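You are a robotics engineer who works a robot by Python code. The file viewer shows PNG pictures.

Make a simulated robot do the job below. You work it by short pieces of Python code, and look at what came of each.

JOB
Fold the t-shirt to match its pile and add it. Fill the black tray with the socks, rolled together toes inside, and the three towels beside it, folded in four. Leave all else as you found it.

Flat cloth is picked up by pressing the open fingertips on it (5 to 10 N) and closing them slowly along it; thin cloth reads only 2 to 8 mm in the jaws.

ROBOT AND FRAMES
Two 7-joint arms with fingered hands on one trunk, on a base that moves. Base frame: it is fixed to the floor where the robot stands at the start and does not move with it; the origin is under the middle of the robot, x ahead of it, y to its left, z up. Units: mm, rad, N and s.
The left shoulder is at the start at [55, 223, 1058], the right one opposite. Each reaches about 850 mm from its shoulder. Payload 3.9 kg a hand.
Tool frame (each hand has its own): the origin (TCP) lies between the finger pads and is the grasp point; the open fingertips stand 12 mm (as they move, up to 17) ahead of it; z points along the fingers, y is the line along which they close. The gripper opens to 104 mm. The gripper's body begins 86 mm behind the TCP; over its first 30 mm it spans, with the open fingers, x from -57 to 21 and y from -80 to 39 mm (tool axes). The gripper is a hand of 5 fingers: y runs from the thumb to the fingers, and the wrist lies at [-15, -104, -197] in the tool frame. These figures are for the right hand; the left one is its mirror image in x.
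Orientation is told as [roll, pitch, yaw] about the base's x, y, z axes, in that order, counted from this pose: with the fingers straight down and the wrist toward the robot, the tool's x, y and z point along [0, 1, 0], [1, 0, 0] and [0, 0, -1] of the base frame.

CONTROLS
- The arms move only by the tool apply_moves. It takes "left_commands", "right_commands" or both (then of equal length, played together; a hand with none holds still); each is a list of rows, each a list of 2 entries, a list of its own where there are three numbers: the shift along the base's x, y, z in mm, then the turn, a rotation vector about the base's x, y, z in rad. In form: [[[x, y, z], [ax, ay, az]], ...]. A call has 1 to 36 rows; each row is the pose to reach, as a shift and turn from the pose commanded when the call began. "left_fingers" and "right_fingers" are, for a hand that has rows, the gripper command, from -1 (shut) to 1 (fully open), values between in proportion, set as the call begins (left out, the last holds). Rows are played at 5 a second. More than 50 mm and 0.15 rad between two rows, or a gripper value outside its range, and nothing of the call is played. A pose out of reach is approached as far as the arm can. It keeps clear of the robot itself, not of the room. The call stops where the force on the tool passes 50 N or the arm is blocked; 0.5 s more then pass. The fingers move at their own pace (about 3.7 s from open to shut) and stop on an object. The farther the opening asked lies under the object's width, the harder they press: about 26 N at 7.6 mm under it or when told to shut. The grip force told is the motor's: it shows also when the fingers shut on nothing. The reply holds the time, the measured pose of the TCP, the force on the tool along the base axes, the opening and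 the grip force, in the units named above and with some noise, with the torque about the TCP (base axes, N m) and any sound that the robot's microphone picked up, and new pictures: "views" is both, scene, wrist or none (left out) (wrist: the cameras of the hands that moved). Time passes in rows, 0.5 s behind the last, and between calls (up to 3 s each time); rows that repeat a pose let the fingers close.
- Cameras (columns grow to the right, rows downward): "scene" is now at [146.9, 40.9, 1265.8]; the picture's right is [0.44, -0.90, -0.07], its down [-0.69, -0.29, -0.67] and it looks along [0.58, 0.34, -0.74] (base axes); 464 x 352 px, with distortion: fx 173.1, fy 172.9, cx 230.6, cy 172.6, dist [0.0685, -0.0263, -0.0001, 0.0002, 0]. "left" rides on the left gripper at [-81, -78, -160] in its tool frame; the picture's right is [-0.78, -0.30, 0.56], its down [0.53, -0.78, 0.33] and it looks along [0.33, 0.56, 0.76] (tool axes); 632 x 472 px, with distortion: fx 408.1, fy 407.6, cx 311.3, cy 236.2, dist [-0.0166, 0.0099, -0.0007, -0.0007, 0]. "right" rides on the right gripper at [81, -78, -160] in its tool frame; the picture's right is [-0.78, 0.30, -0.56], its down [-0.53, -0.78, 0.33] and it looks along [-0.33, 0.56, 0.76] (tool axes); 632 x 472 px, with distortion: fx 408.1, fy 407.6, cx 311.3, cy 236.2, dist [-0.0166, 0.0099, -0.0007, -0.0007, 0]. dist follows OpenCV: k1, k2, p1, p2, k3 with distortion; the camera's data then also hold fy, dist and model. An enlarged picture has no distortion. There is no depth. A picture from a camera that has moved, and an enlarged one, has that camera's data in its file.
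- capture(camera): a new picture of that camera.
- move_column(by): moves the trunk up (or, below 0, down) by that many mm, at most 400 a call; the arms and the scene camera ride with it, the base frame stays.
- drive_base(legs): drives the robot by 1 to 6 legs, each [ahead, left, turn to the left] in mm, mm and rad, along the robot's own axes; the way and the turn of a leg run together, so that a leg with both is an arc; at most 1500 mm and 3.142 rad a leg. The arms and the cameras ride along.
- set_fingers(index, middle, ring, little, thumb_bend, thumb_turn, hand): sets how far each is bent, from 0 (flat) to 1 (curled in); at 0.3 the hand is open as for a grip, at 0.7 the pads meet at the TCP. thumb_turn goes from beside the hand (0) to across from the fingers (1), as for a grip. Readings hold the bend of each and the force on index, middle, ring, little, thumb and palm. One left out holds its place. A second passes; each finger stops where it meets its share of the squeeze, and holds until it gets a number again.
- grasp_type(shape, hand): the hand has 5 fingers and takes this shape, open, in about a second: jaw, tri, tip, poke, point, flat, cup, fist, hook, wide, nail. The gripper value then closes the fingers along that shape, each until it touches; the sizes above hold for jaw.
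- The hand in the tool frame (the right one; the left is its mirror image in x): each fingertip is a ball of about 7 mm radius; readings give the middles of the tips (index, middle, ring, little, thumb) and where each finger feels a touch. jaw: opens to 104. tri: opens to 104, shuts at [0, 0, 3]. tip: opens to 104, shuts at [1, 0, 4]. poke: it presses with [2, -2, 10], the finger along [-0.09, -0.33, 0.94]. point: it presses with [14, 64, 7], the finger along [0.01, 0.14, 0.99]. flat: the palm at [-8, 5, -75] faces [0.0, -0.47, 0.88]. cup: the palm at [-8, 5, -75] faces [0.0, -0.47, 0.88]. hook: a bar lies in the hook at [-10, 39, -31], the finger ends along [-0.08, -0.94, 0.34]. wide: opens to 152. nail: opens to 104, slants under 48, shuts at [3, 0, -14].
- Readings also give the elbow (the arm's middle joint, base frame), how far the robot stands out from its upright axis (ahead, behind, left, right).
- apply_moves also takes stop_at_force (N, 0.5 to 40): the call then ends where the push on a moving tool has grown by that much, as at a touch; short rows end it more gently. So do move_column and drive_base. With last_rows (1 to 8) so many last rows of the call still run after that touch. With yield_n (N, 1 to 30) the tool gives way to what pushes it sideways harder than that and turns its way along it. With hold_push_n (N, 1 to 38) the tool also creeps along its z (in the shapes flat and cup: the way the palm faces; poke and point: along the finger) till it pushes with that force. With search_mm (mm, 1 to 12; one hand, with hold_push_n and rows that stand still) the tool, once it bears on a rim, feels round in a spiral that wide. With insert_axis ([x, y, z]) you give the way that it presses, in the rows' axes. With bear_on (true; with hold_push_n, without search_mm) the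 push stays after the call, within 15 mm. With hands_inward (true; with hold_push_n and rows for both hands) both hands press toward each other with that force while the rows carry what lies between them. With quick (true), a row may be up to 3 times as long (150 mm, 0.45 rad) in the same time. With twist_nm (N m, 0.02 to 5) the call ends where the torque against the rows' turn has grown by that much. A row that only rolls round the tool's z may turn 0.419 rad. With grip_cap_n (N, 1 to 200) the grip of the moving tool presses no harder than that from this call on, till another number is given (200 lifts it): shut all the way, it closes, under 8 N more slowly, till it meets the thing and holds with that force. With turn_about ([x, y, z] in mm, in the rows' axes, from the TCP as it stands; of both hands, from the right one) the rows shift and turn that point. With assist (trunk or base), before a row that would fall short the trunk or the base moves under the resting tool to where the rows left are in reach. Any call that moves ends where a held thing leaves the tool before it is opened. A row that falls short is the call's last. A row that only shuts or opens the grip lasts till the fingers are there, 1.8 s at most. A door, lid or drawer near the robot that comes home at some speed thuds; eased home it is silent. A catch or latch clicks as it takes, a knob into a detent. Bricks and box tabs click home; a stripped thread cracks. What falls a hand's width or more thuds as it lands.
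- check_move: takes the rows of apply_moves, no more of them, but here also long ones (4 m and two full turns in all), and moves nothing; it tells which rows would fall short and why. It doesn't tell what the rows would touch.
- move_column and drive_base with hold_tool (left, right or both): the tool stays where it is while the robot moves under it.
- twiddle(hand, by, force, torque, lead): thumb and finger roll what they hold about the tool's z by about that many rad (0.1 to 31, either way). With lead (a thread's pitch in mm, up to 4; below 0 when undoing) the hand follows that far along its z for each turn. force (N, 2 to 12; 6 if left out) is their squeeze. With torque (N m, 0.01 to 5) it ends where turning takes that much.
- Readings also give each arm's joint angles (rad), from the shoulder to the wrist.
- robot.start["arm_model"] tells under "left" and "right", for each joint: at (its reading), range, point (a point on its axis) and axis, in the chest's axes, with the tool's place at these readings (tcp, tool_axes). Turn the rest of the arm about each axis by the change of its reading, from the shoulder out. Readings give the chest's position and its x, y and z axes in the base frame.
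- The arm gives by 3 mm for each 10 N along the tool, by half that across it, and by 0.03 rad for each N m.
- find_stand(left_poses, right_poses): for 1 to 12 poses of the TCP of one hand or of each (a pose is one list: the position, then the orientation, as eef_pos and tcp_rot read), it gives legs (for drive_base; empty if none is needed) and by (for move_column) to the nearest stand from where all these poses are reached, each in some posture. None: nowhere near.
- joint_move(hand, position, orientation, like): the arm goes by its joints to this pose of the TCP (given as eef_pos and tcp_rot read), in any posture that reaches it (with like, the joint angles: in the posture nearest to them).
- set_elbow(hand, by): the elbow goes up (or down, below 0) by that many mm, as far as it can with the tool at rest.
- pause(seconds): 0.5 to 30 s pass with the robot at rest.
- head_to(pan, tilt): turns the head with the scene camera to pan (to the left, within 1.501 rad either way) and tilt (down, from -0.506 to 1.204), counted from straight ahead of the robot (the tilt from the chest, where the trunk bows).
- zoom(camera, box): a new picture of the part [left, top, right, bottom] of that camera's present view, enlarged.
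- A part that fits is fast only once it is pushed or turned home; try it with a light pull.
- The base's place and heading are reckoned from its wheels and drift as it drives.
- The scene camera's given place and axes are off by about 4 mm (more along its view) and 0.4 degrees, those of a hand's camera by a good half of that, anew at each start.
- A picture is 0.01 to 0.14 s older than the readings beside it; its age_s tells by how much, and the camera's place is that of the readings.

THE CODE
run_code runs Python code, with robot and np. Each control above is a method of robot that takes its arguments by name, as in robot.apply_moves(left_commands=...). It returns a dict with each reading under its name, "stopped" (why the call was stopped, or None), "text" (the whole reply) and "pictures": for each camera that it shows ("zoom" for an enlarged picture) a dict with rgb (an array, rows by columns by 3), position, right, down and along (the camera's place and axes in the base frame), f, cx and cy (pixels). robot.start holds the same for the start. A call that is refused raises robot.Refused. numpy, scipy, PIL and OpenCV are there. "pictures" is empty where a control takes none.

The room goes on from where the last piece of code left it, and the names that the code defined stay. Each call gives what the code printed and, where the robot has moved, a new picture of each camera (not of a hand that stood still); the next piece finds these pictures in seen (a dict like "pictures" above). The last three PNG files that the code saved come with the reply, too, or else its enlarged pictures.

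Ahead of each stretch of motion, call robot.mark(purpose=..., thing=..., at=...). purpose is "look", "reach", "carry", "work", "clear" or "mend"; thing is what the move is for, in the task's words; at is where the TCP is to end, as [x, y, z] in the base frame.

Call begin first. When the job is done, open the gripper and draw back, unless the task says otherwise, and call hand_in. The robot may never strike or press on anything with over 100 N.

Request:
begin()

```text
The code runs in /workdir/runs/start0.
clock: 0.0
left_eef_pos: [326.7, 460.4, 1315.6]
left_tcp_rot: [-0.002, 0.0, 0.0]
left_ft_force: [0.0, 0.0, 0.0]
left_moment: [0.0, 0.0, 0.0]
left_opening: 103.6
left_grasp_force: 0.1
left_shape: jaw
left_bend: [0.3, 0.3, 0.3, 0.3, 0.3, 0.97]
left_finger forces: [0.1, 0.0, 0.0, 0.1, 0.0, 0.0]
left_fingertips: [[-6.1, 57.4, 2.6], [11.0, 59.4, 3.9], [27.9, 59.5, -0.5], [42.8, 56.2, -19.2], [-0.3, -58.7, 1.9]]
left_joint angles: [0.339, 2.278, 0.569, 1.175, 2.157, -1.784, 0.031]
left_elbow: [32.0, 465.0, 1278.0]
right_eef_pos: [433.6, 49.3, 1248.3]
right_tcp_rot: [0.0, 0.002, 0.0]
right_ft_force: [0.0, 0.0, 0.0]
right_moment: [0.0, 0.0, 0.0]
right_opening: 103.6
right_grasp_force: 0.1
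right_shape: jaw
right_bend: [0.3, 0.3, 0.3, 0.3, 0.3, 0.97]
right_finger forces: [0.0, 0.1, 0.0, 0.1, 0.0, 0.0]
right_fingertips: [[5.9, 58.0, 3.5], [-10.7, 58.8, 3.8], [-27.9, 59.6, -0.2], [-43.3, 56.5, -18.9], [0.5, -58.9, 2.2]]
right_joint angles: [2.649, 0.091, -1.511, 1.22, -1.339, 1.742, -1.983]
right_elbow: [253.0, -233.0, 1319.0]
trunk travel left (down, up): [-181.0, 210.0]
robot x, y, heading: [-1.5, 1.7, 0.001]
stands out: [510.0, 420.0, 540.0, 300.0]
chest position: [16.1, 2.2, 1063.2]
chest axes: [[0.9874, -0.0003, -0.158], [0.0, 1.0, -0.0021], [0.158, 0.002, 0.9874]]
head pan, tilt: [0.461, 0.696]
at 0 s; pictures: scene, right, left
```

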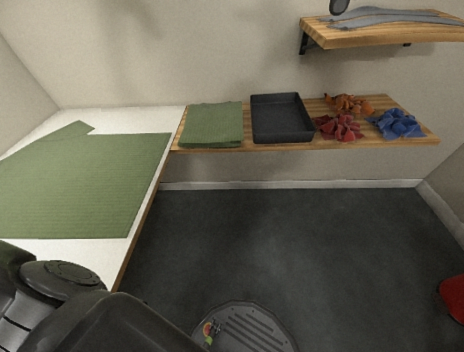

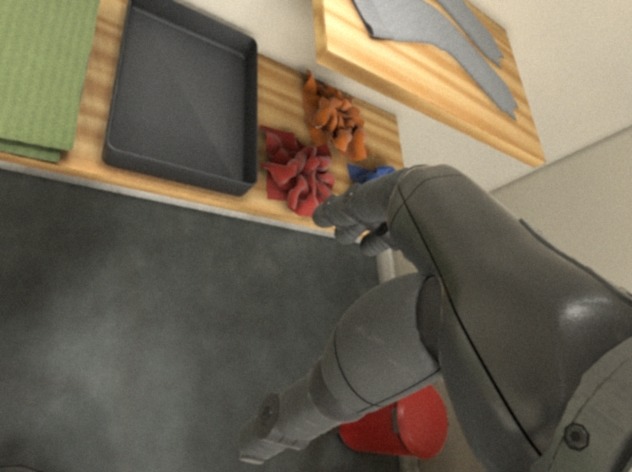

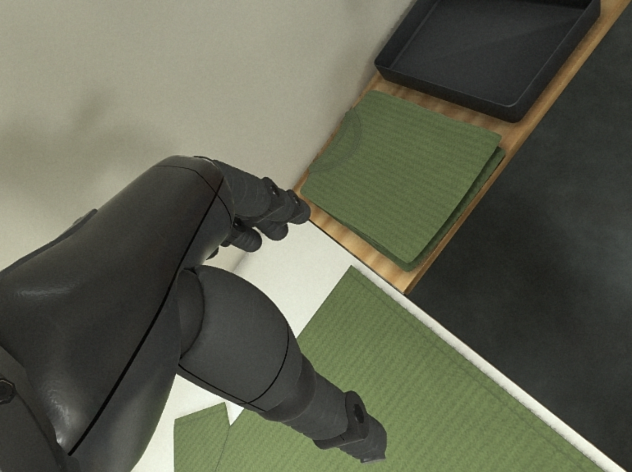

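```python
print(robot.start.keys())
for k,v in robot.start['pictures'].items():
    print(k,{a:(b if a!='rgb' else b.shape) for a,b in v.items()})
print(robot.start['arm_model'])
from PIL import Image
import os
print(os.getcwd(), os.listdir('.'))
for i,b in enumerate([[0,80,200,260],[160,70,320,180],[290,0,464,160]]):
    r=robot.zoom(camera='scene',box=b)
    print({a:(b if a!='rgb' else b.shape) for a,b in r['pictures']['zoom'].items()})
```

```text
dict_keys(['stopped', 'text', 'clock', 'left_eef_pos', 'left_tcp_rot', 'left_ft_force', 'left_moment', 'left_opening', 'left_grasp_force', 'left_shape', 'left_bend', 'left_finger forces', 'left_fingertips', 'left_joint angles', 'left_elbow', 'right_eef_pos', 'right_tcp_rot', 'right_ft_force', 'right_moment', 'right_opening', 'right_grasp_force', 'right_shape', 'right_bend', 'right_finger forces', 'right_fingertips', 'right_joint angles', 'right_elbow', 'trunk travel left (down, up)', 'robot x, y, heading', 'stands out', 'chest position', 'chest axes', 'head pan, tilt', 'pictures', 'arm_model'])
scene {'position': array([ 146.9,   40.9, 1265.8]), 'right': array([ 0.4385, -0.8961, -0.0683]), 'down': array([-0.6884, -0.2861, -0.6666]), 'along': array([ 0.5778,  0.3393, -0.7423]), 'f': 173.1, 'cx': 230.6, 'cy': 172.6, 'fy': 172.9, 'dist': array([ 0.0685, -0.0263, -0.0001,  0.0002,  0.    ]), 'model': 'radial', 'age_s': 0.072, 'rgb': (352, 464, 3)}
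right {'position': array([ 356. ,  130.3, 1407.2]), 'right': array([ 0.2981, -0.7766,  0.555 ]), 'down': array([-0.7775, -0.5348, -0.3307]), 'along': array([ 0.5537, -0.333 , -0.7633]), 'f': 408.1, 'cx': 311.3, 'cy': 236.2, 'fy': 407.6, 'dist': array([-0.0166,  0.0099, -0.0007, -0.0007,  0.    ]), 'model': 'radial', 'age_s': 0.09, 'rgb': (472, 632, 3)}
left {'position': array([ 249.1,  381.5, 1475.8]), 'right': array([-0.2956, -0.7767, -0.5561]), 'down': array([-0.7779,  0.5336, -0.3319]), 'along': array([ 0.5545,  0.3345, -0.762 ]), 'f': 408.1, 'cx': 311.3, 'cy': 236.2, 'fy': 407.6, 'dist': array([-0.0166,  0.0099, -0.0007, -0.0007,  0.    ]), 'model': 'radial', 'age_s': 0.078, 'rgb': (472, 632, 3)}
{'left': {'at': [0.3379, 2.27818, 0.56915, 1.1753, 2.1567, -1.78425, 0.03107], 'range': [[-1.15192, 2.96706], [-0.40143, 2.56563], [-2.56563, 2.56563], [0.03491, 2.51327], [-2.86234, 2.86234], [-2.00713, 2.00713], [-3.00197, 3.00197]], 'point': [[39.4, 151.3, 0.9], [39.4, 220.9, 1.0], [18.2, 295.4, 61.4], [-18.1, 462.4, 215.7], [23.6, 476.0, 304.2], [131.5, 469.4, 479.1], [171.1, 469.5, 441.0]], 'axis': [[0.0003, -1.0, -0.002], [0.9433, -0.0004, 0.3318], [0.2159, -0.7587, -0.6146], [0.7207, 0.5485, -0.424], [-0.5247, 0.0319, -0.8507], [-0.021, -0.9995, -0.0246], [-0.7206, -0.002, 0.6934]], 'slides': [False, False, False, False, False, False, False], 'tcp': [265.8, 454.9, 300.9], 'tool_axes': [[-0.0006, 1.0, 0.0022], [0.9874, 0.0003, 0.1582], [0.1582, 0.0023, -0.9874]]}, 'right': {'at': [2.64924, 0.09076, -1.51093, 1.21964, -1.33832, 1.74131, -1.98287], 'range': [[-1.15192, 2.96706], [-0.40143, 2.56563], [-2.56563, 2.56563], [0.03491, 2.51327], [-2.86234, 2.86234], [-2.00713, 2.00713], [-3.00197, 3.00197]], 'point': [[39.5, -155.7, 0.2], [39.6, -225.2, 0.1], [85.8, -234.3, 86.4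], [193.5, -235.6, 289.8], [217.1, -156.9, 344.8], [248.4, 28.4, 428.1], [287.9, 28.6, 389.9]], 'axis': [[0.0003, -1.0, -0.002], [0.8814, 0.0013, -0.4723], [0.4704, -0.0923, 0.8776], [-0.8824, -0.0608, 0.4665], [0.1522, 0.9015, 0.4053], [-0.6366, 0.403, -0.6575], [0.7193, 0.0027, -0.6947]], 'slides': [False, False, False, False, False, False, False], 'tcp': [382.4, 44.1, 249.7], 'tool_axes': [[0.0, 1.0, 0.0038], [0.9877, -0.0006, 0.1563], [0.1563, 0.0038, -0.9877]]}}
/workdir/runs/start0 ['now.json', '.link', '.new', '.mark', '.shown', 'printed.txt', 'pics']
{'position': array([ 146.9,   40.9, 1265.8]), 'right': array([ 0.4385, -0.8961, -0.0683]), 'down': array([-0.6884, -0.2861, -0.6666]), 'along': array([ 0.5778,  0.3393, -0.7423]), 'f': 346.6, 'cx': 485.2, 'cy': 182.0, 'age_s': 0.072, 'rgb': (354, 464, 3)}
{'position': array([ 146.9,   40.9, 1265.8]), 'right': array([ 0.4385, -0.8961, -0.0683]), 'down': array([-0.6884, -0.2861, -0.6666]), 'along': array([ 0.5778,  0.3393, -0.7423]), 'f': 508.9, 'cx': 205.3, 'cy': 314.2, 'age_s': 0.072, 'rgb': (354, 464, 3)}
{'position': array([ 146.9,   40.9, 1265.8]), 'right': array([ 0.4385, -0.8961, -0.0683]), 'down': array([-0.6884, -0.2861, -0.6666]), 'along': array([ 0.5778,  0.3393, -0.7423]), 'f': 370.2, 'cx': -68.9, 'cy': 380.3, 'age_s': 0.072, 'rgb': (354, 464, 3)}
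at 0 s; pictures: 002_zoom.png, 003_zoom.png, 004_zoom.png
```

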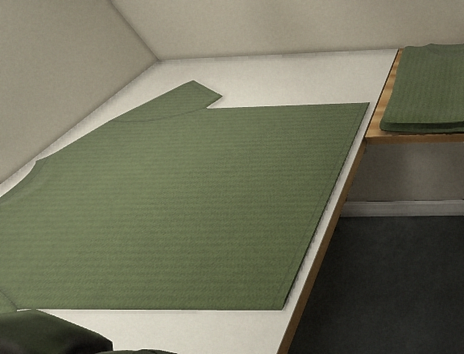

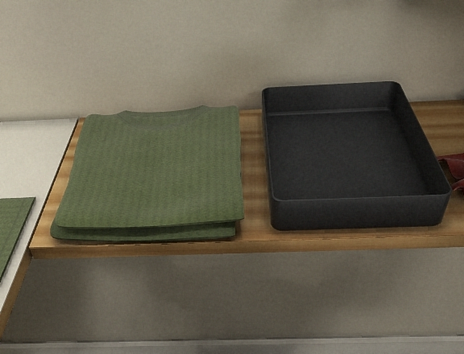

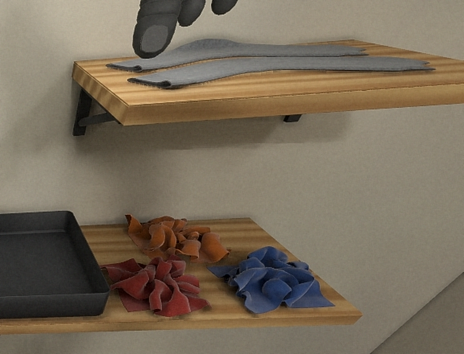

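```python
import cv2, json
from PIL import Image, ImageDraw
from scipy.spatial.transform import Rotation as Rot
np.set_printoptions(precision=1, suppress=True)
def ray(p,u,v):
    fy=p.get('fy',p['f'])
    if 'dist' in p and p['dist'] is not None:
        K=np.array([[p['f'],0,p['cx']],[0,fy,p['cy']],[0,0,1.]])
        x,y=cv2.undistortPointsIter(np.array([[[u,v]]],float),K,np.array(p['dist'],float),None,None,(3,50,1e-9))[0,0]
    else:
        x=(u-p['cx'])/p['f']; y=(v-p['cy'])/fy
    d=np.array(p['right'])*x+np.array(p['down'])*y+np.array(p['along'])
    return np.array(p['position'],float), d/np.linalg.norm(d)
def onz(p,u,v,z):
    o,d=ray(p,u,v); return o+d*(z-o[2])/d[2]
def proj(p,P):
    P=np.atleast_2d(np.array(P,float))-np.array(p['position'])
    X=P@np.array(p['right']);Y=P@np.array(p['down']);Z=P@np.array(p['along'])
    Z=np.where(Z<1,np.nan,Z)
    x=X/Z;y=Y/Z
    if 'dist' in p and p['dist'] is not None:
        k1,k2,p1,p2,k3=p['dist']; r2=x*x+y*y
        bad=r2>3.2
        s=1+k1*r2+k2*r2**2+k3*r2**3
        x,y=x*s+2*p1*x*y+p2*(r2+2*x*x), y*s+p1*(r2+2*y*y)+2*p2*x*y
        x=np.where(bad,np.nan,x)
    return np.stack([x*p['f']+p['cx'],y*p.get('fy',p['f'])+p['cy']],-1)
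def tri(*obs):
    A=np.zeros((3,3));b=np.zeros(3);L=[]
    for p,u,v in obs:
        o,d=ray(p,u,v);M=np.eye(3)-np.outer(d,d);A+=M;b+=M@o;L.append((o,M))
    X=np.linalg.solve(A,b)
    return X,[round(float(np.linalg.norm(M@(X-o))),1) for o,M in L]
def save(p,name,s=1):
    im=Image.fromarray(p['rgb'] if isinstance(p,dict) else p)
    if s!=1: im=im.resize((int(im.width*s),int(im.height*s)),Image.LANCZOS)
    im.save(name)
S0=robot.start['pictures']
save(S0['left'],'a.png',2);save(S0['right'],'b.png',2);save(S0['scene'],'c.png',3)
```

```text
at 0 s; pictures: a.png, b.png, c.png
```

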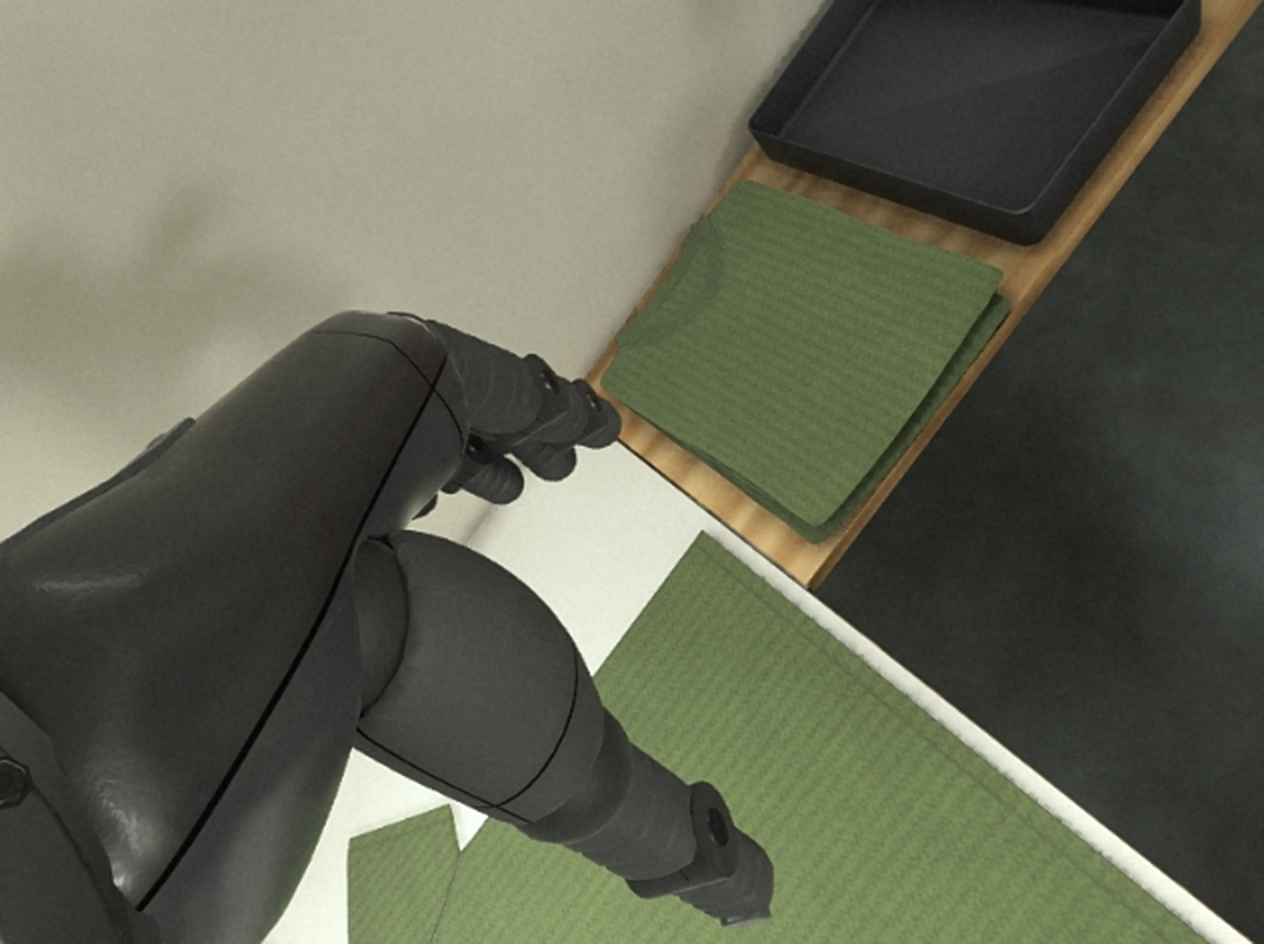

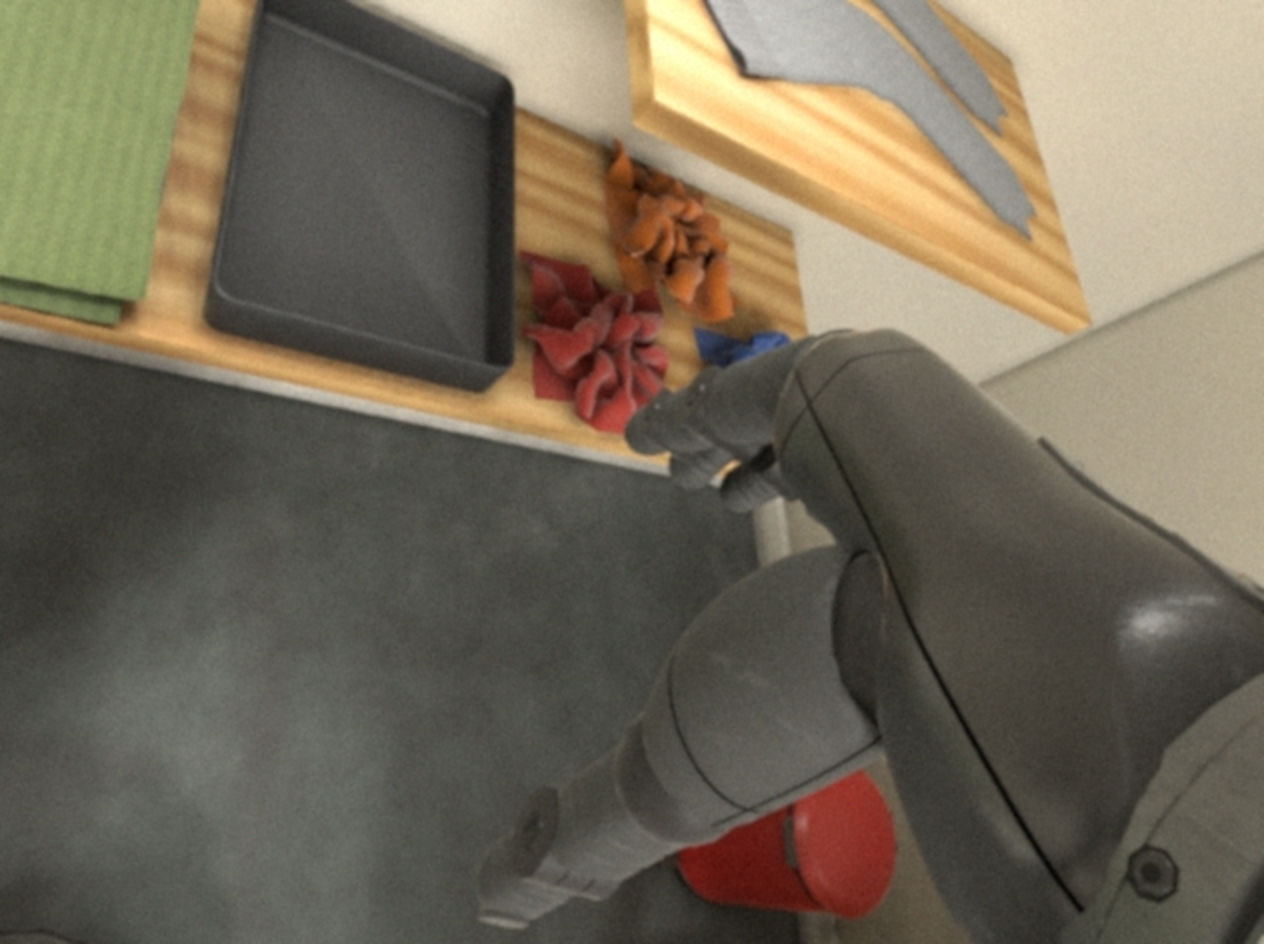

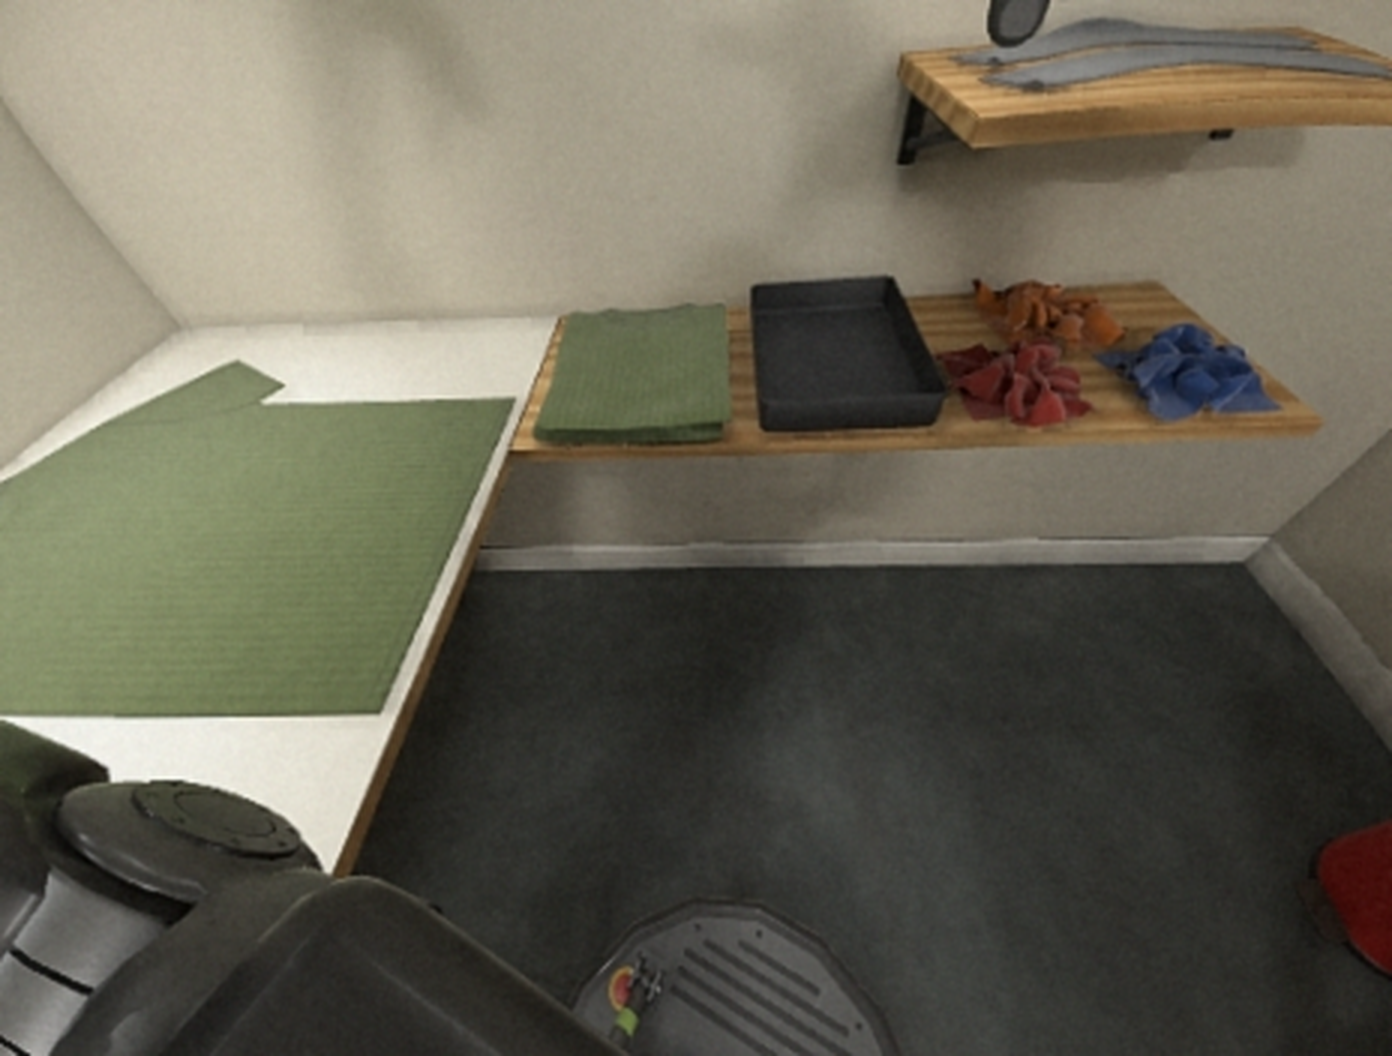

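```python
sc,L,R=S0['scene'],S0['left'],S0['right']
c=lambda u,v:((u+.5)/3-.5,(v+.5)/3-.5)
h=lambda u,v:((u+.5)/2-.5,(v+.5)/2-.5)
print('hem corner',tri((sc,*c(516,398)),(L,*h(703,530))))
print('armpit',tri((sc,*c(261,403)),(L,*h(459,851))))
print('sleeve1',tri((sc,*c(286,385)),(L,*h(451,804))))
print('sleeve2',tri((sc,*c(238,360)),(L,*h(349,838))))
print('shelf corner',tri((sc,*c(512,451)),(L,*h(809,587))))
print('tray rim back R',tri((sc,*c(890,277)),(R,*h(510,80))))
print('tray rim back L',tri((sc,*c(752,286)),(L,*h(750,125))))
print('shelf far right',tri((sc,*c(1156,280)),(R,*h(793,231))))
print('upper shelf front-left bottom',tri((sc,*c(973,147)),(R,*h(634,124))))
print('upper shelf front-left top',tri((sc,*c(978,118)),(R,*h(654,98))))
print('pile corner',tri((sc,*c(730,421)),(R,*h(143,299)),(L,*h(1003,272))))
print('red tip',tri((sc,*c(938,353)),(R,*h(522,252))))
```

```text
hem corner (array([626.4, 617.8, 804.3]), [0.6, 0.6])
armpit (array([ 463.5, 1001.2,  800.7]), [3.3, 3.3])
sleeve1 (array([508.5, 994.1, 808.1]), [2.7, 2.7])
sleeve2 (array([ 532.9, 1156.3,  804.7]), [2.1, 2.1])
shelf corner (array([525.6, 548.7, 797.9]), [2.7, 2.7])
tray rim back R (array([1064.5,  158.2,  863.5]), [1.6, 1.6])
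tray rim back L (array([984.1, 368.7, 857.7]), [0.4, 0.4])
shelf far right (array([1264.8, -228.8,  816.9]), [1.8, 1.8])
upper shelf front-left bottom (array([ 791.1,   75.5, 1106.9]), [1.1, 1.1])
upper shelf front-left top (array([ 790.3,   77.4, 1128.9]), [1.9, 1.9])
pile corner (array([666.3, 269.9, 828.5]), [2.3, 3.7, 2.0])
red tip (array([934.4,  54.7, 818.4]), [2.9, 2.9])
at 0 s; pictures: none, as the robot has not moved
```

```python
robot.mark(purpose='look',thing='t-shirt and table',at=[327,460,1316])
r=robot.head_to(pan=1.5,tilt=0.55)
P1=r['pictures']['scene']; save(P1,'a.png',3); print(r['text'])
```

```text
clock: 1.7
left_eef_pos: [326.7, 460.4, 1315.5]
left_tcp_rot: [-0.004, 0.0, 0.0]
left_ft_force: [0.0, -0.1, -0.1]
left_moment: [0.01, -0.01, 0.01]
left_opening: 103.6
left_grasp_force: 0.1
left_shape: jaw
left_bend: [0.3, 0.3, 0.3, 0.3, 0.3, 0.97]
left_finger forces: [0.0, 0.0, 0.1, 0.0, 0.0, 0.0]
left_fingertips: [[-6.1, 57.4, 2.6], [11.0, 59.4, 3.9], [27.9, 59.5, -0.5], [42.8, 56.2, -19.2], [-0.3, -58.7, 1.9]]
left_joint angles: [0.337, 2.278, 0.569, 1.175, 2.157, -1.784, 0.031]
left_elbow: [32.0, 465.0, 1278.0]
right_eef_pos: [433.6, 49.3, 1248.5]
right_tcp_rot: [-0.002, 0.002, 0.0]
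right_ft_force: [0.0, 0.0, 0.0]
right_moment: [0.0, 0.0, 0.0]
right_opening: 103.6
right_grasp_force: 0.1
right_shape: jaw
right_bend: [0.3, 0.3, 0.3, 0.3, 0.3, 0.97]
right_finger forces: [0.1, 0.0, 0.0, 0.0, 0.0, 0.1]
right_fingertips: [[5.9, 58.0, 3.5], [-10.7, 58.8, 3.8], [-27.9, 59.6, -0.2], [-43.3, 56.5, -18.9], [0.5, -58.9, 2.2]]
right_joint angles: [2.649, 0.091, -1.511, 1.218, -1.339, 1.742, -1.984]
right_elbow: [253.0, -233.0, 1319.0]
trunk travel left (down, up): [-181.0, 210.0]
robot x, y, heading: [-1.5, 1.7, 0.001]
stands out: [510.0, 420.0, 540.0, 300.0]
chest position: [16.1, 2.2, 1063.2]
chest axes: [[0.9874, -0.0003, -0.158], [0.0, 1.0, -0.0021], [0.158, 0.0021, 0.9874]]
head pan, tilt: [1.499, 0.552]
at 2 s; pictures: scene, a.png
```

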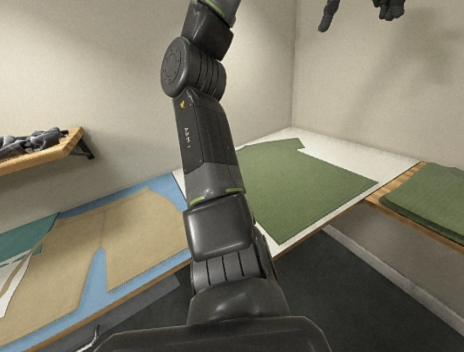

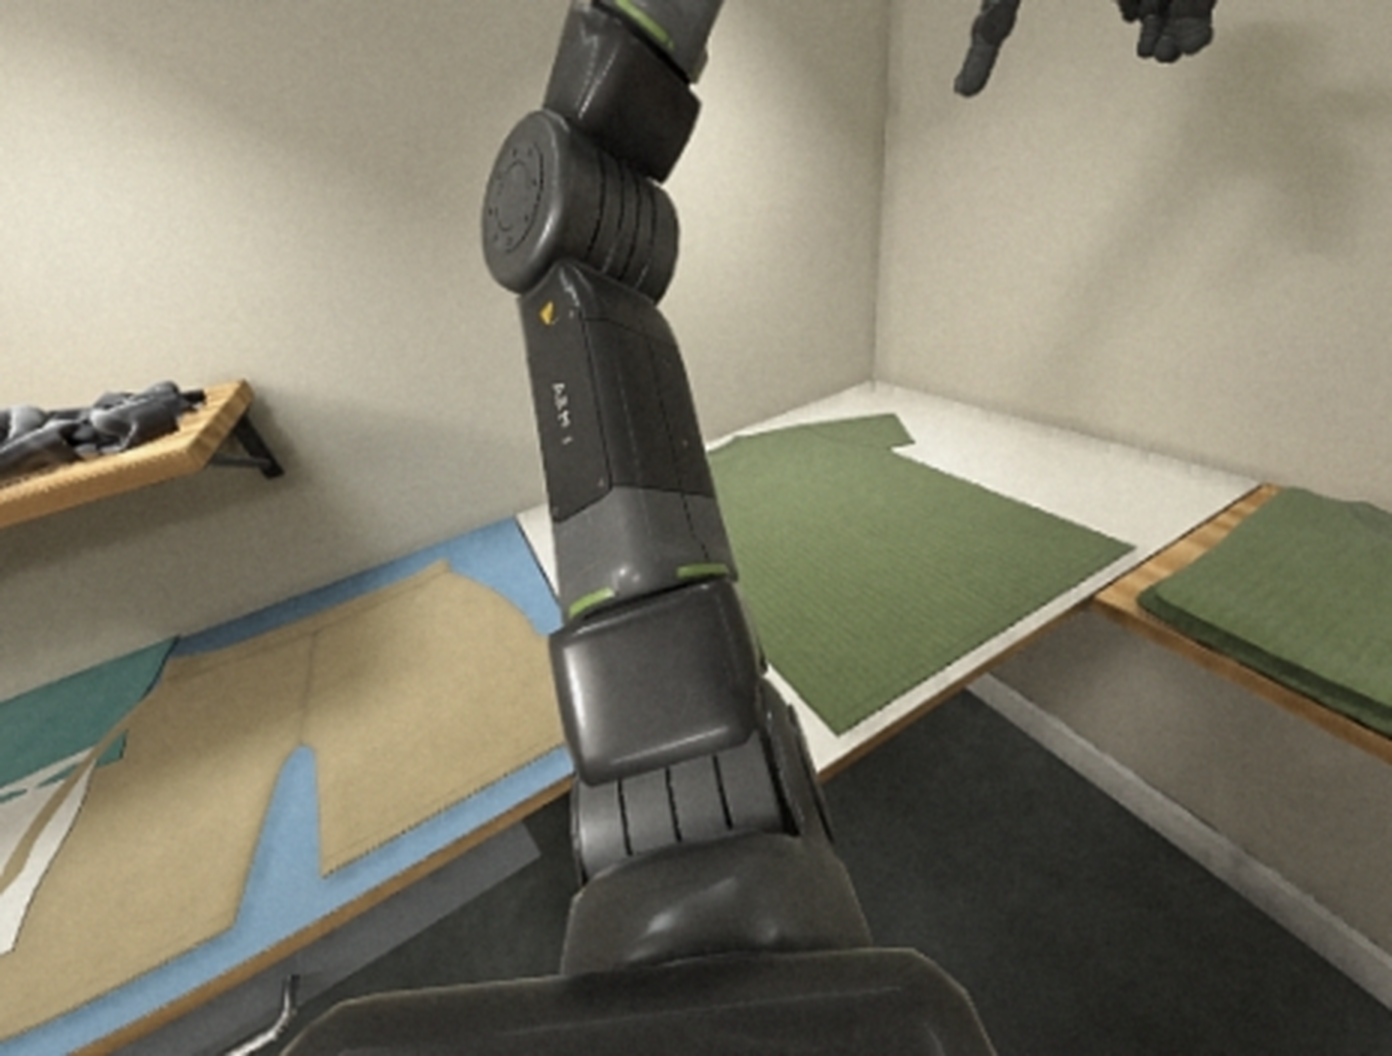

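```python
robot.mark(purpose='look',thing='socks and free floor',at=[434,49,1248])
r=robot.head_to(pan=-0.6,tilt=0.55)
P2=r['pictures']['scene']; save(P2,'a.png',3)
def ortho(p,z,x0,x1,y0,y1,res=2.0,th=0.0,org=(0,0),grid=100,name=None):
    # image: up = +x' , left = +y'
    xs=np.arange(x1,x0,-res); ys=np.arange(y1,y0,-res)
    X,Y=np.meshgrid(xs,ys,indexing='ij')
    cs,sn=np.cos(th),np.sin(th)
    P=np.stack([org[0]+cs*X-sn*Y,org[1]+sn*X+cs*Y,np.full_like(X,z)],-1).reshape(-1,3)
    uv=np.nan_to_num(proj(p,P),nan=-10).reshape(X.shape+(2,)).astype(np.float32)
    im=cv2.remap(p['rgb'],uv[...,0],uv[...,1],cv2.INTER_CUBIC)
    I=Image.fromarray(im)
    if grid:
        d=ImageDraw.Draw(I,'RGBA')
        for x in np.arange(np.ceil(x0/grid)*grid,x1,grid):
            v=(x1-x)/res; d.line([0,v,I.width,v],fill=(255,255,0,70)); d.text((2,v),'%d'%x,fill=(255,0,255,255))
        for y in np.arange(np.ceil(y0/grid)*grid,y1,grid):
            u=(y1-y)/res; d.line([u,0,u,I.height],fill=(255,255,0,70)); d.text((u+2,2),'%d'%y,fill=(255,0,255,255))
    if name: I.save(name)
    return np.array(I)
a=onz(sc,*c(516,398),805); b=onz(sc,*c(381,713),805); print(a,b,np.arctan2(*(a-b)[[1,0]]))
a=onz(sc,*c(512,451),805); b=onz(sc,*c(1322,424),805); print(a,b,np.arctan2(*(a-b)[[1,0]])-np.pi/2)
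ortho(sc,805,-300,1300,-900,1400,res=2,th=0.42,name='b.png');
ortho(P1,805,-600,1300,-100,1400,res=2,th=0.42,name='c.png');
```

```text
[626.4 616.9 805. ] [181.  410.9 805. ] 0.4332501946929632
[522.6 540.6 805. ] [ 935.5 -383.6  805. ] 0.42009830810526605
at 4 s; pictures: scene, a.png, b.png, c.png
```

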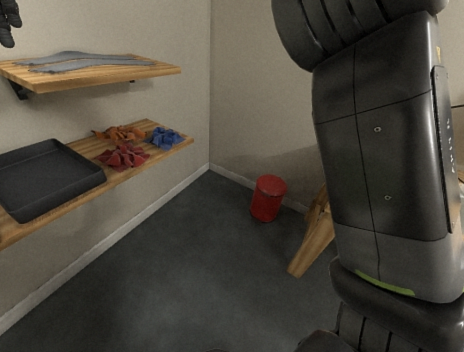

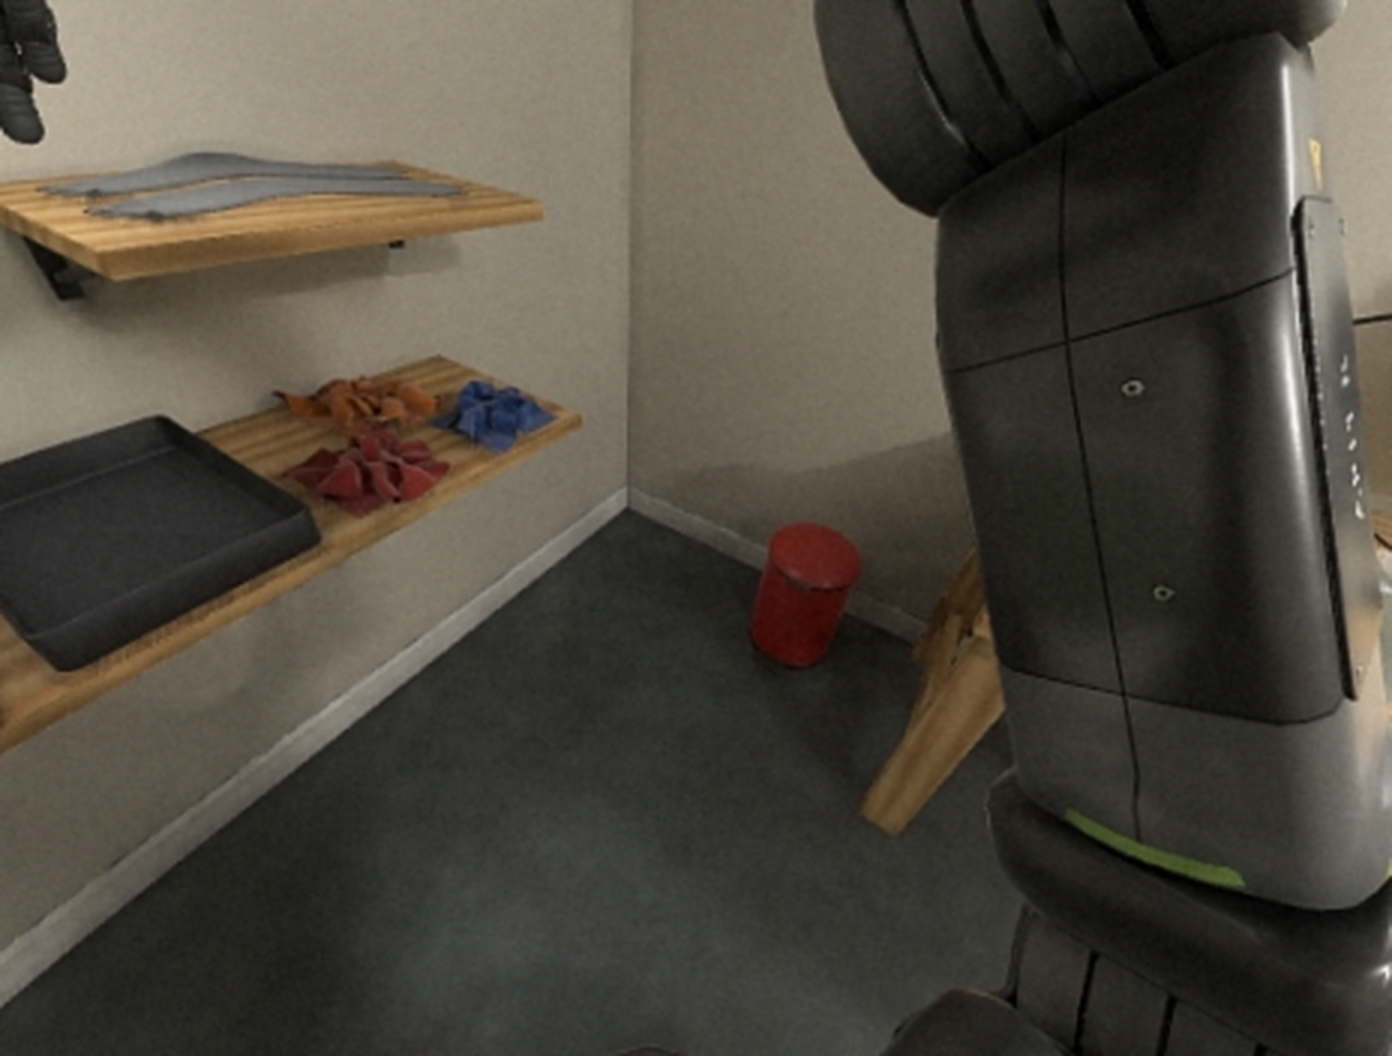

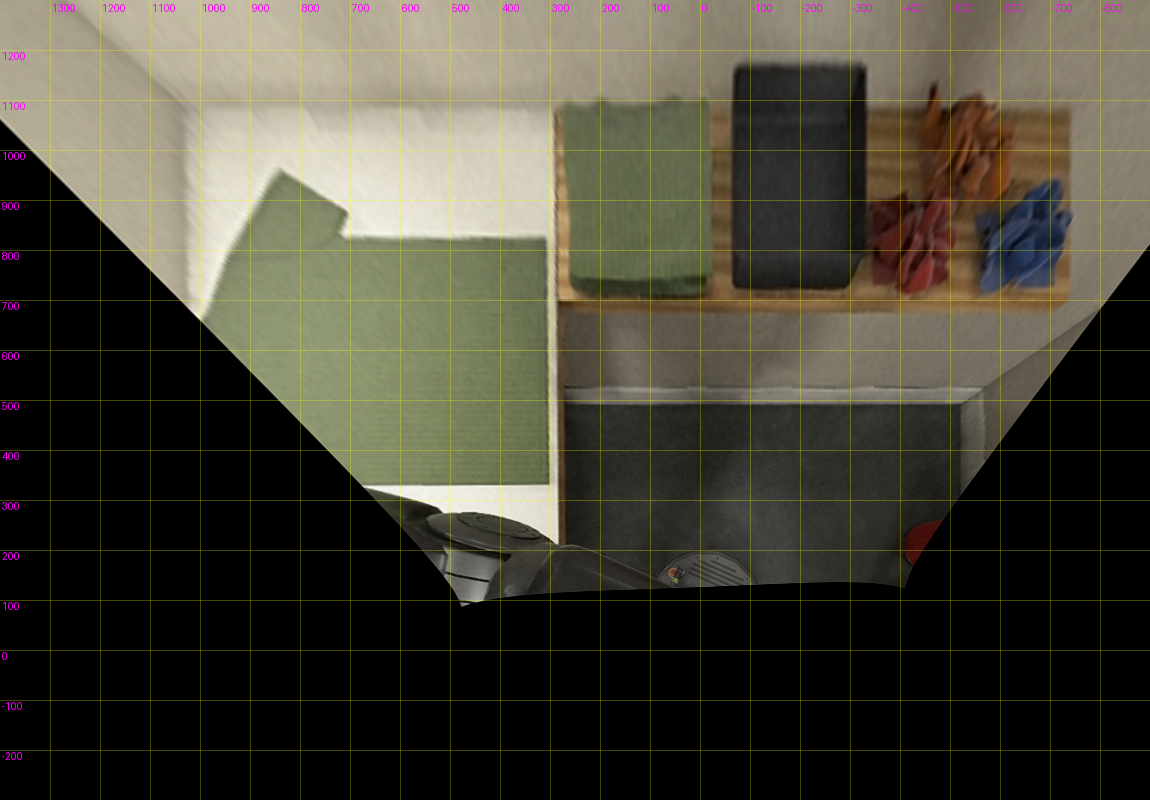

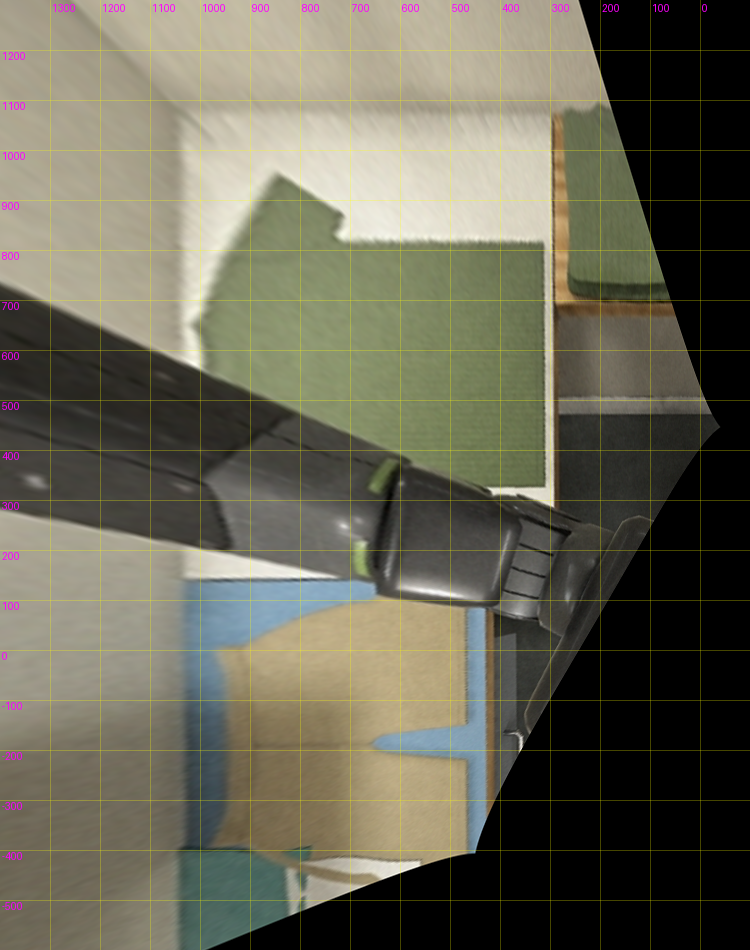

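```python
import time
TH=0.425
def Rz(a): return np.array([[np.cos(a),-np.sin(a),0],[np.sin(a),np.cos(a),0],[0,0,1.]])
def toR(P): return np.array(P,float)@Rz(TH)
def toB(P): return np.array(P,float)@Rz(TH).T
z1=robot.zoom(camera='left',box=[280,70,520,290])['pictures']['zoom']
save(z1,'a.png',2)
ortho(L,828,650,1130,-50,330,res=0.5,th=TH,name='b.png',grid=50);
ortho(R,1130,650,1130,-850,-150,res=0.7,th=TH,name='c.png',grid=50);
print(toR(onz(P2,*c(895,835),0)),toR(onz(P2,*c(795,665),0)),toR(onz(P2,*c(628,510),0)))
print(open('now.json').read()[:600])
```

```text
[-123.8 -825.6    0. ] [  241.8 -1117.2     0. ] [ 1074.4 -1403.7     0. ]
{"scene": "pics/008_scene", "right": "pics/008_right", "left": "pics/008_left"}
at 4 s; pictures: a.png, b.png, c.png
```

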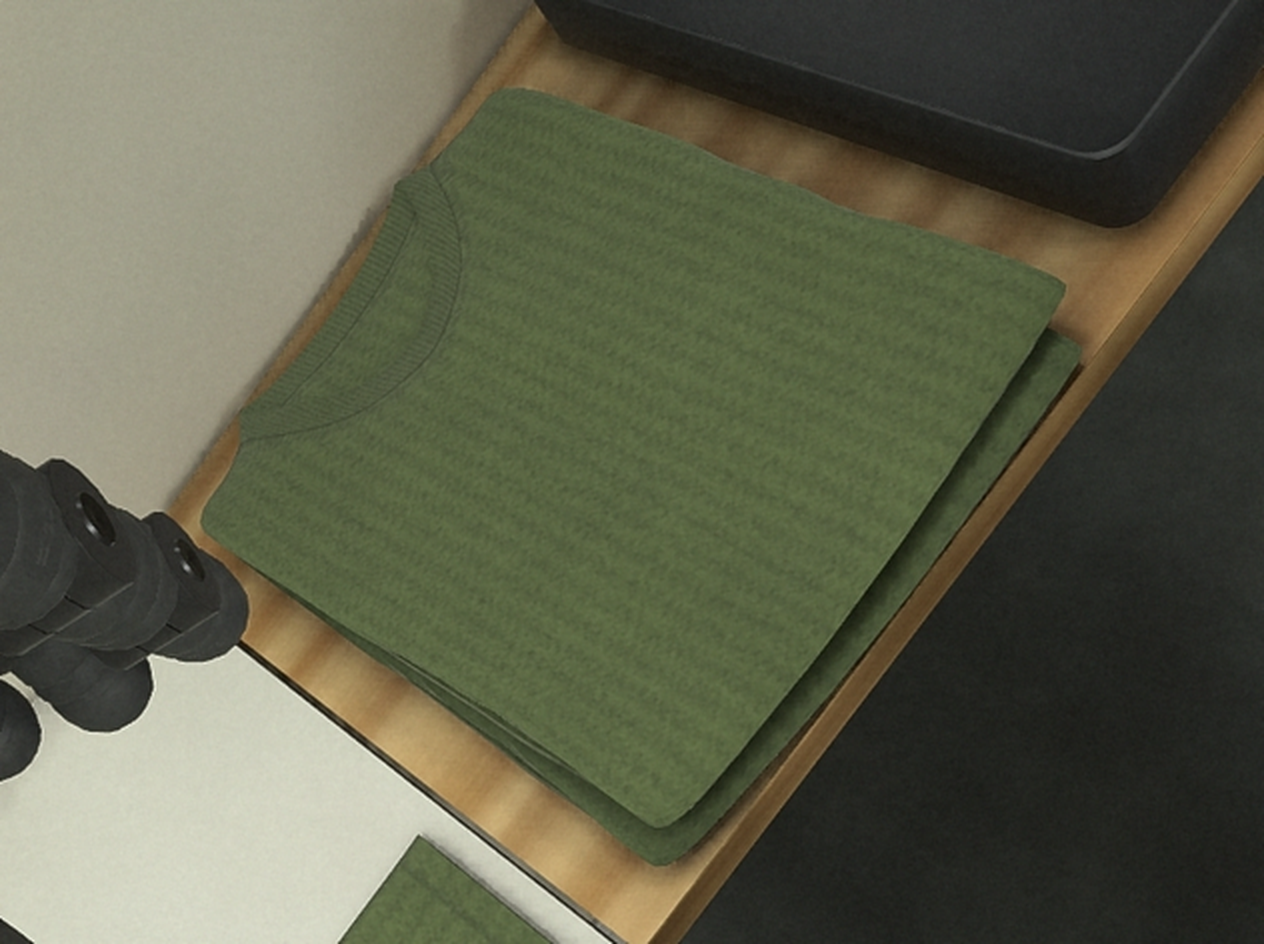

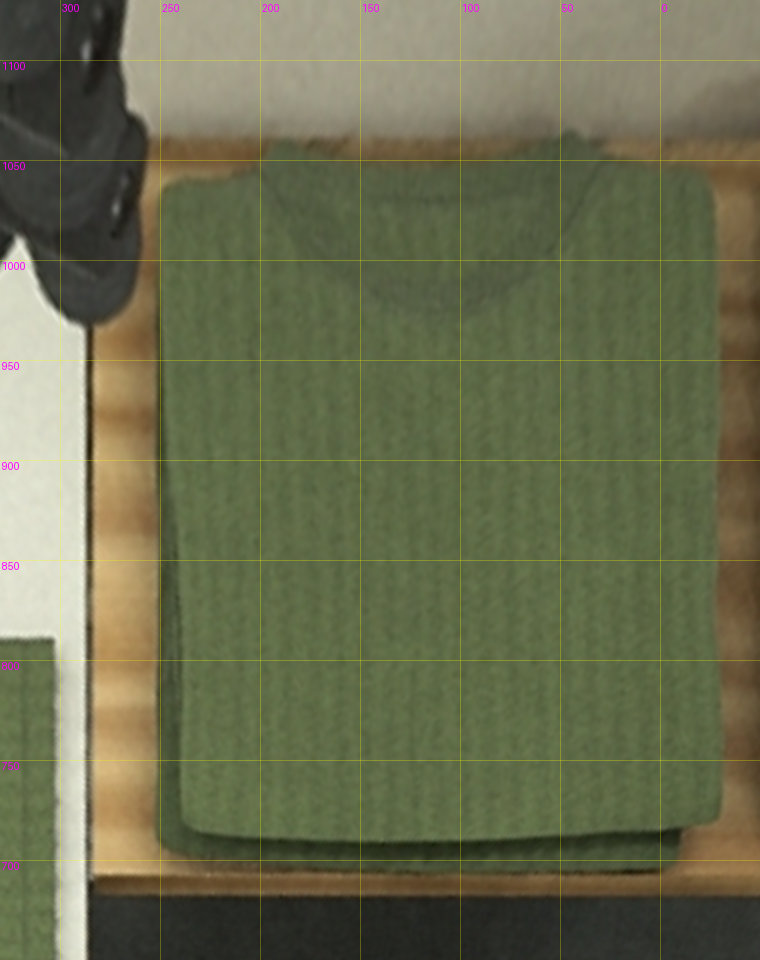

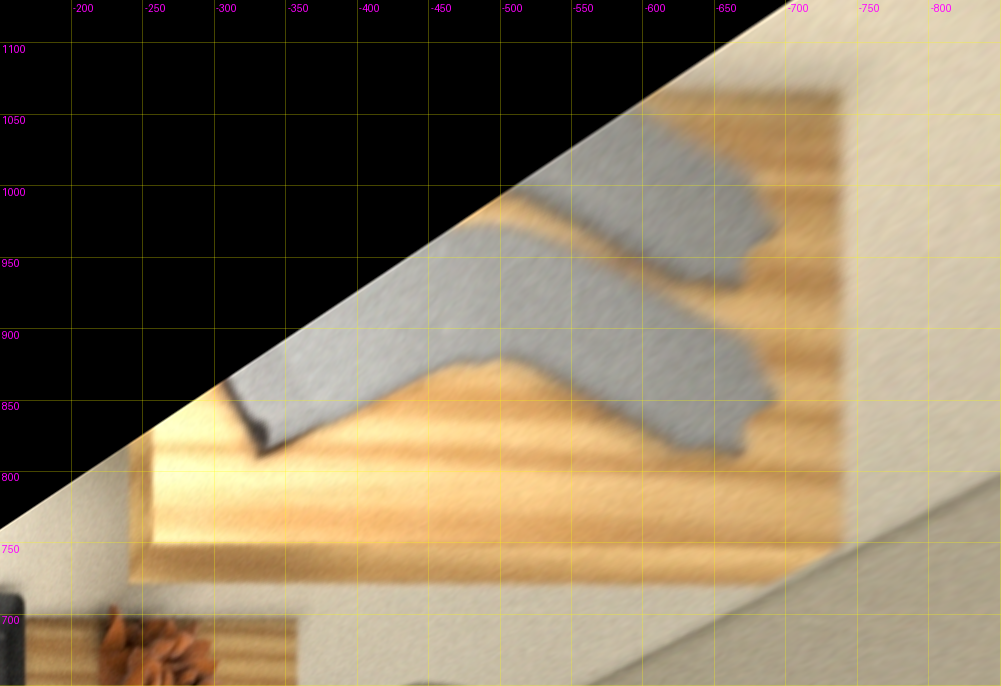

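```python
AM=robot.start['arm_model']
R0=np.array([[0,1,0],[1,0,0],[0,0,-1.]]).T
def rpy2R(r): return Rot.from_euler('xyz',r).as_matrix()@R0
def R2rpy(M): return Rot.from_matrix(M@R0.T).as_euler('xyz')
def fk(hand,q):
    m=AM[hand]; Rr=np.eye(3); t=np.zeros(3); pts=[];axs=[]
    for i in range(7):
        a=np.array(m['axis'][i]);a=a/np.linalg.norm(a); p=np.array(m['point'][i])
        pts.append(Rr@p+t); axs.append(Rr@a)
        d=q[i]-m['at'][i]
        K=np.array([[0,-a[2],a[1]],[a[2],0,-a[0]],[-a[1],a[0],0]])
        Ri=np.eye(3)+np.sin(d)*K+(1-np.cos(d))*K@K
        t=Rr@(p-Ri@p)+t; Rr=Rr@Ri
    return Rr@np.array(m['tcp'])+t, Rr@np.array(m['tool_axes']).T, np.array(pts),np.array(axs)
def ik(hand,P,Rm,q0,it=60):
    lim=np.array(AM[hand]['range']); q=np.array(q0,float)
    for k in range(it):
        p,Rr,pts,axs=fk(hand,q)
        e=np.r_[P-p,200*Rot.from_matrix(Rm@Rr.T).as_rotvec()]
        if np.linalg.norm(e)<0.5: break
        J=np.r_[np.cross(axs,p-pts).T,200*axs.T]
        free=np.ones(7)
        for _ in range(2):
            Jf=J*free
            dq=Jf.T@np.linalg.solve(Jf@Jf.T+300*np.eye(6),e)
            hit=((q<=lim[:,0]+.031)&(dq<0))|((q>=lim[:,1]-.031)&(dq>0))
            if not hit.any(): break
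            free[hit]=0
        dq*=min(1,0.3/max(1e-9,np.abs(dq).max()))
        q=np.clip(q+dq,lim[:,0]+.03,lim[:,1]-.03)
    return q,np.linalg.norm(e)
print(fk('left',np.zeros(7))[2],fk('left',np.zeros(7))[:2])
print(fk('right',np.zeros(7))[2],fk('right',np.zeros(7))[:2])
z2=robot.zoom(camera='right',box=[330,0,540,150])['pictures']['zoom'];save(z2,'a.png',2)
z3=robot.zoom(camera='scene',box=[0,35,190,110])['pictures']['zoom'];save(z3,'b.png',2)
z4=robot.zoom(camera='right',box=[240,60,420,230])['pictures']['zoom'];save(z4,'c.png',2)
print(robot.find_stand(left_poses=[[327,460,900,0,0,0]])['text'])
```

```text
[[  39.4  151.3    0.9]
 [  39.4  220.9    1. ]
 [  39.4  221.1  -97.2]
 [  59.5  221.6 -326.6]
 [  39.6  221.8 -423.3]
 [  39.6  222.2 -628.9]
 [  39.6  222.3 -683.9]] (array([   4.4,  207.7, -849.3]), array([[-0. ,  0.8, -0.6],
       [ 1. ,  0. ,  0. ],
       [ 0. , -0.6, -0.8]]))
[[  39.5 -155.7    0.2]
 [  39.5 -225.2   -0. ]
 [  39.6 -225.   -98.3]
 [  59.6 -224.5 -327.6]
 [  39.7 -224.4 -424.4]
 [  39.8 -224.  -630. ]
 [  39.7 -223.9 -684.9]] (array([   4.6, -208.7, -850.3]), array([[-0. ,  0.8, -0.6],
       [ 1. ,  0. ,  0. ],
       [ 0. , -0.6, -0.8]]))
legs: []
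by: 0.0
at 4 s; pictures: scene, a.png, b.png, c.png
```

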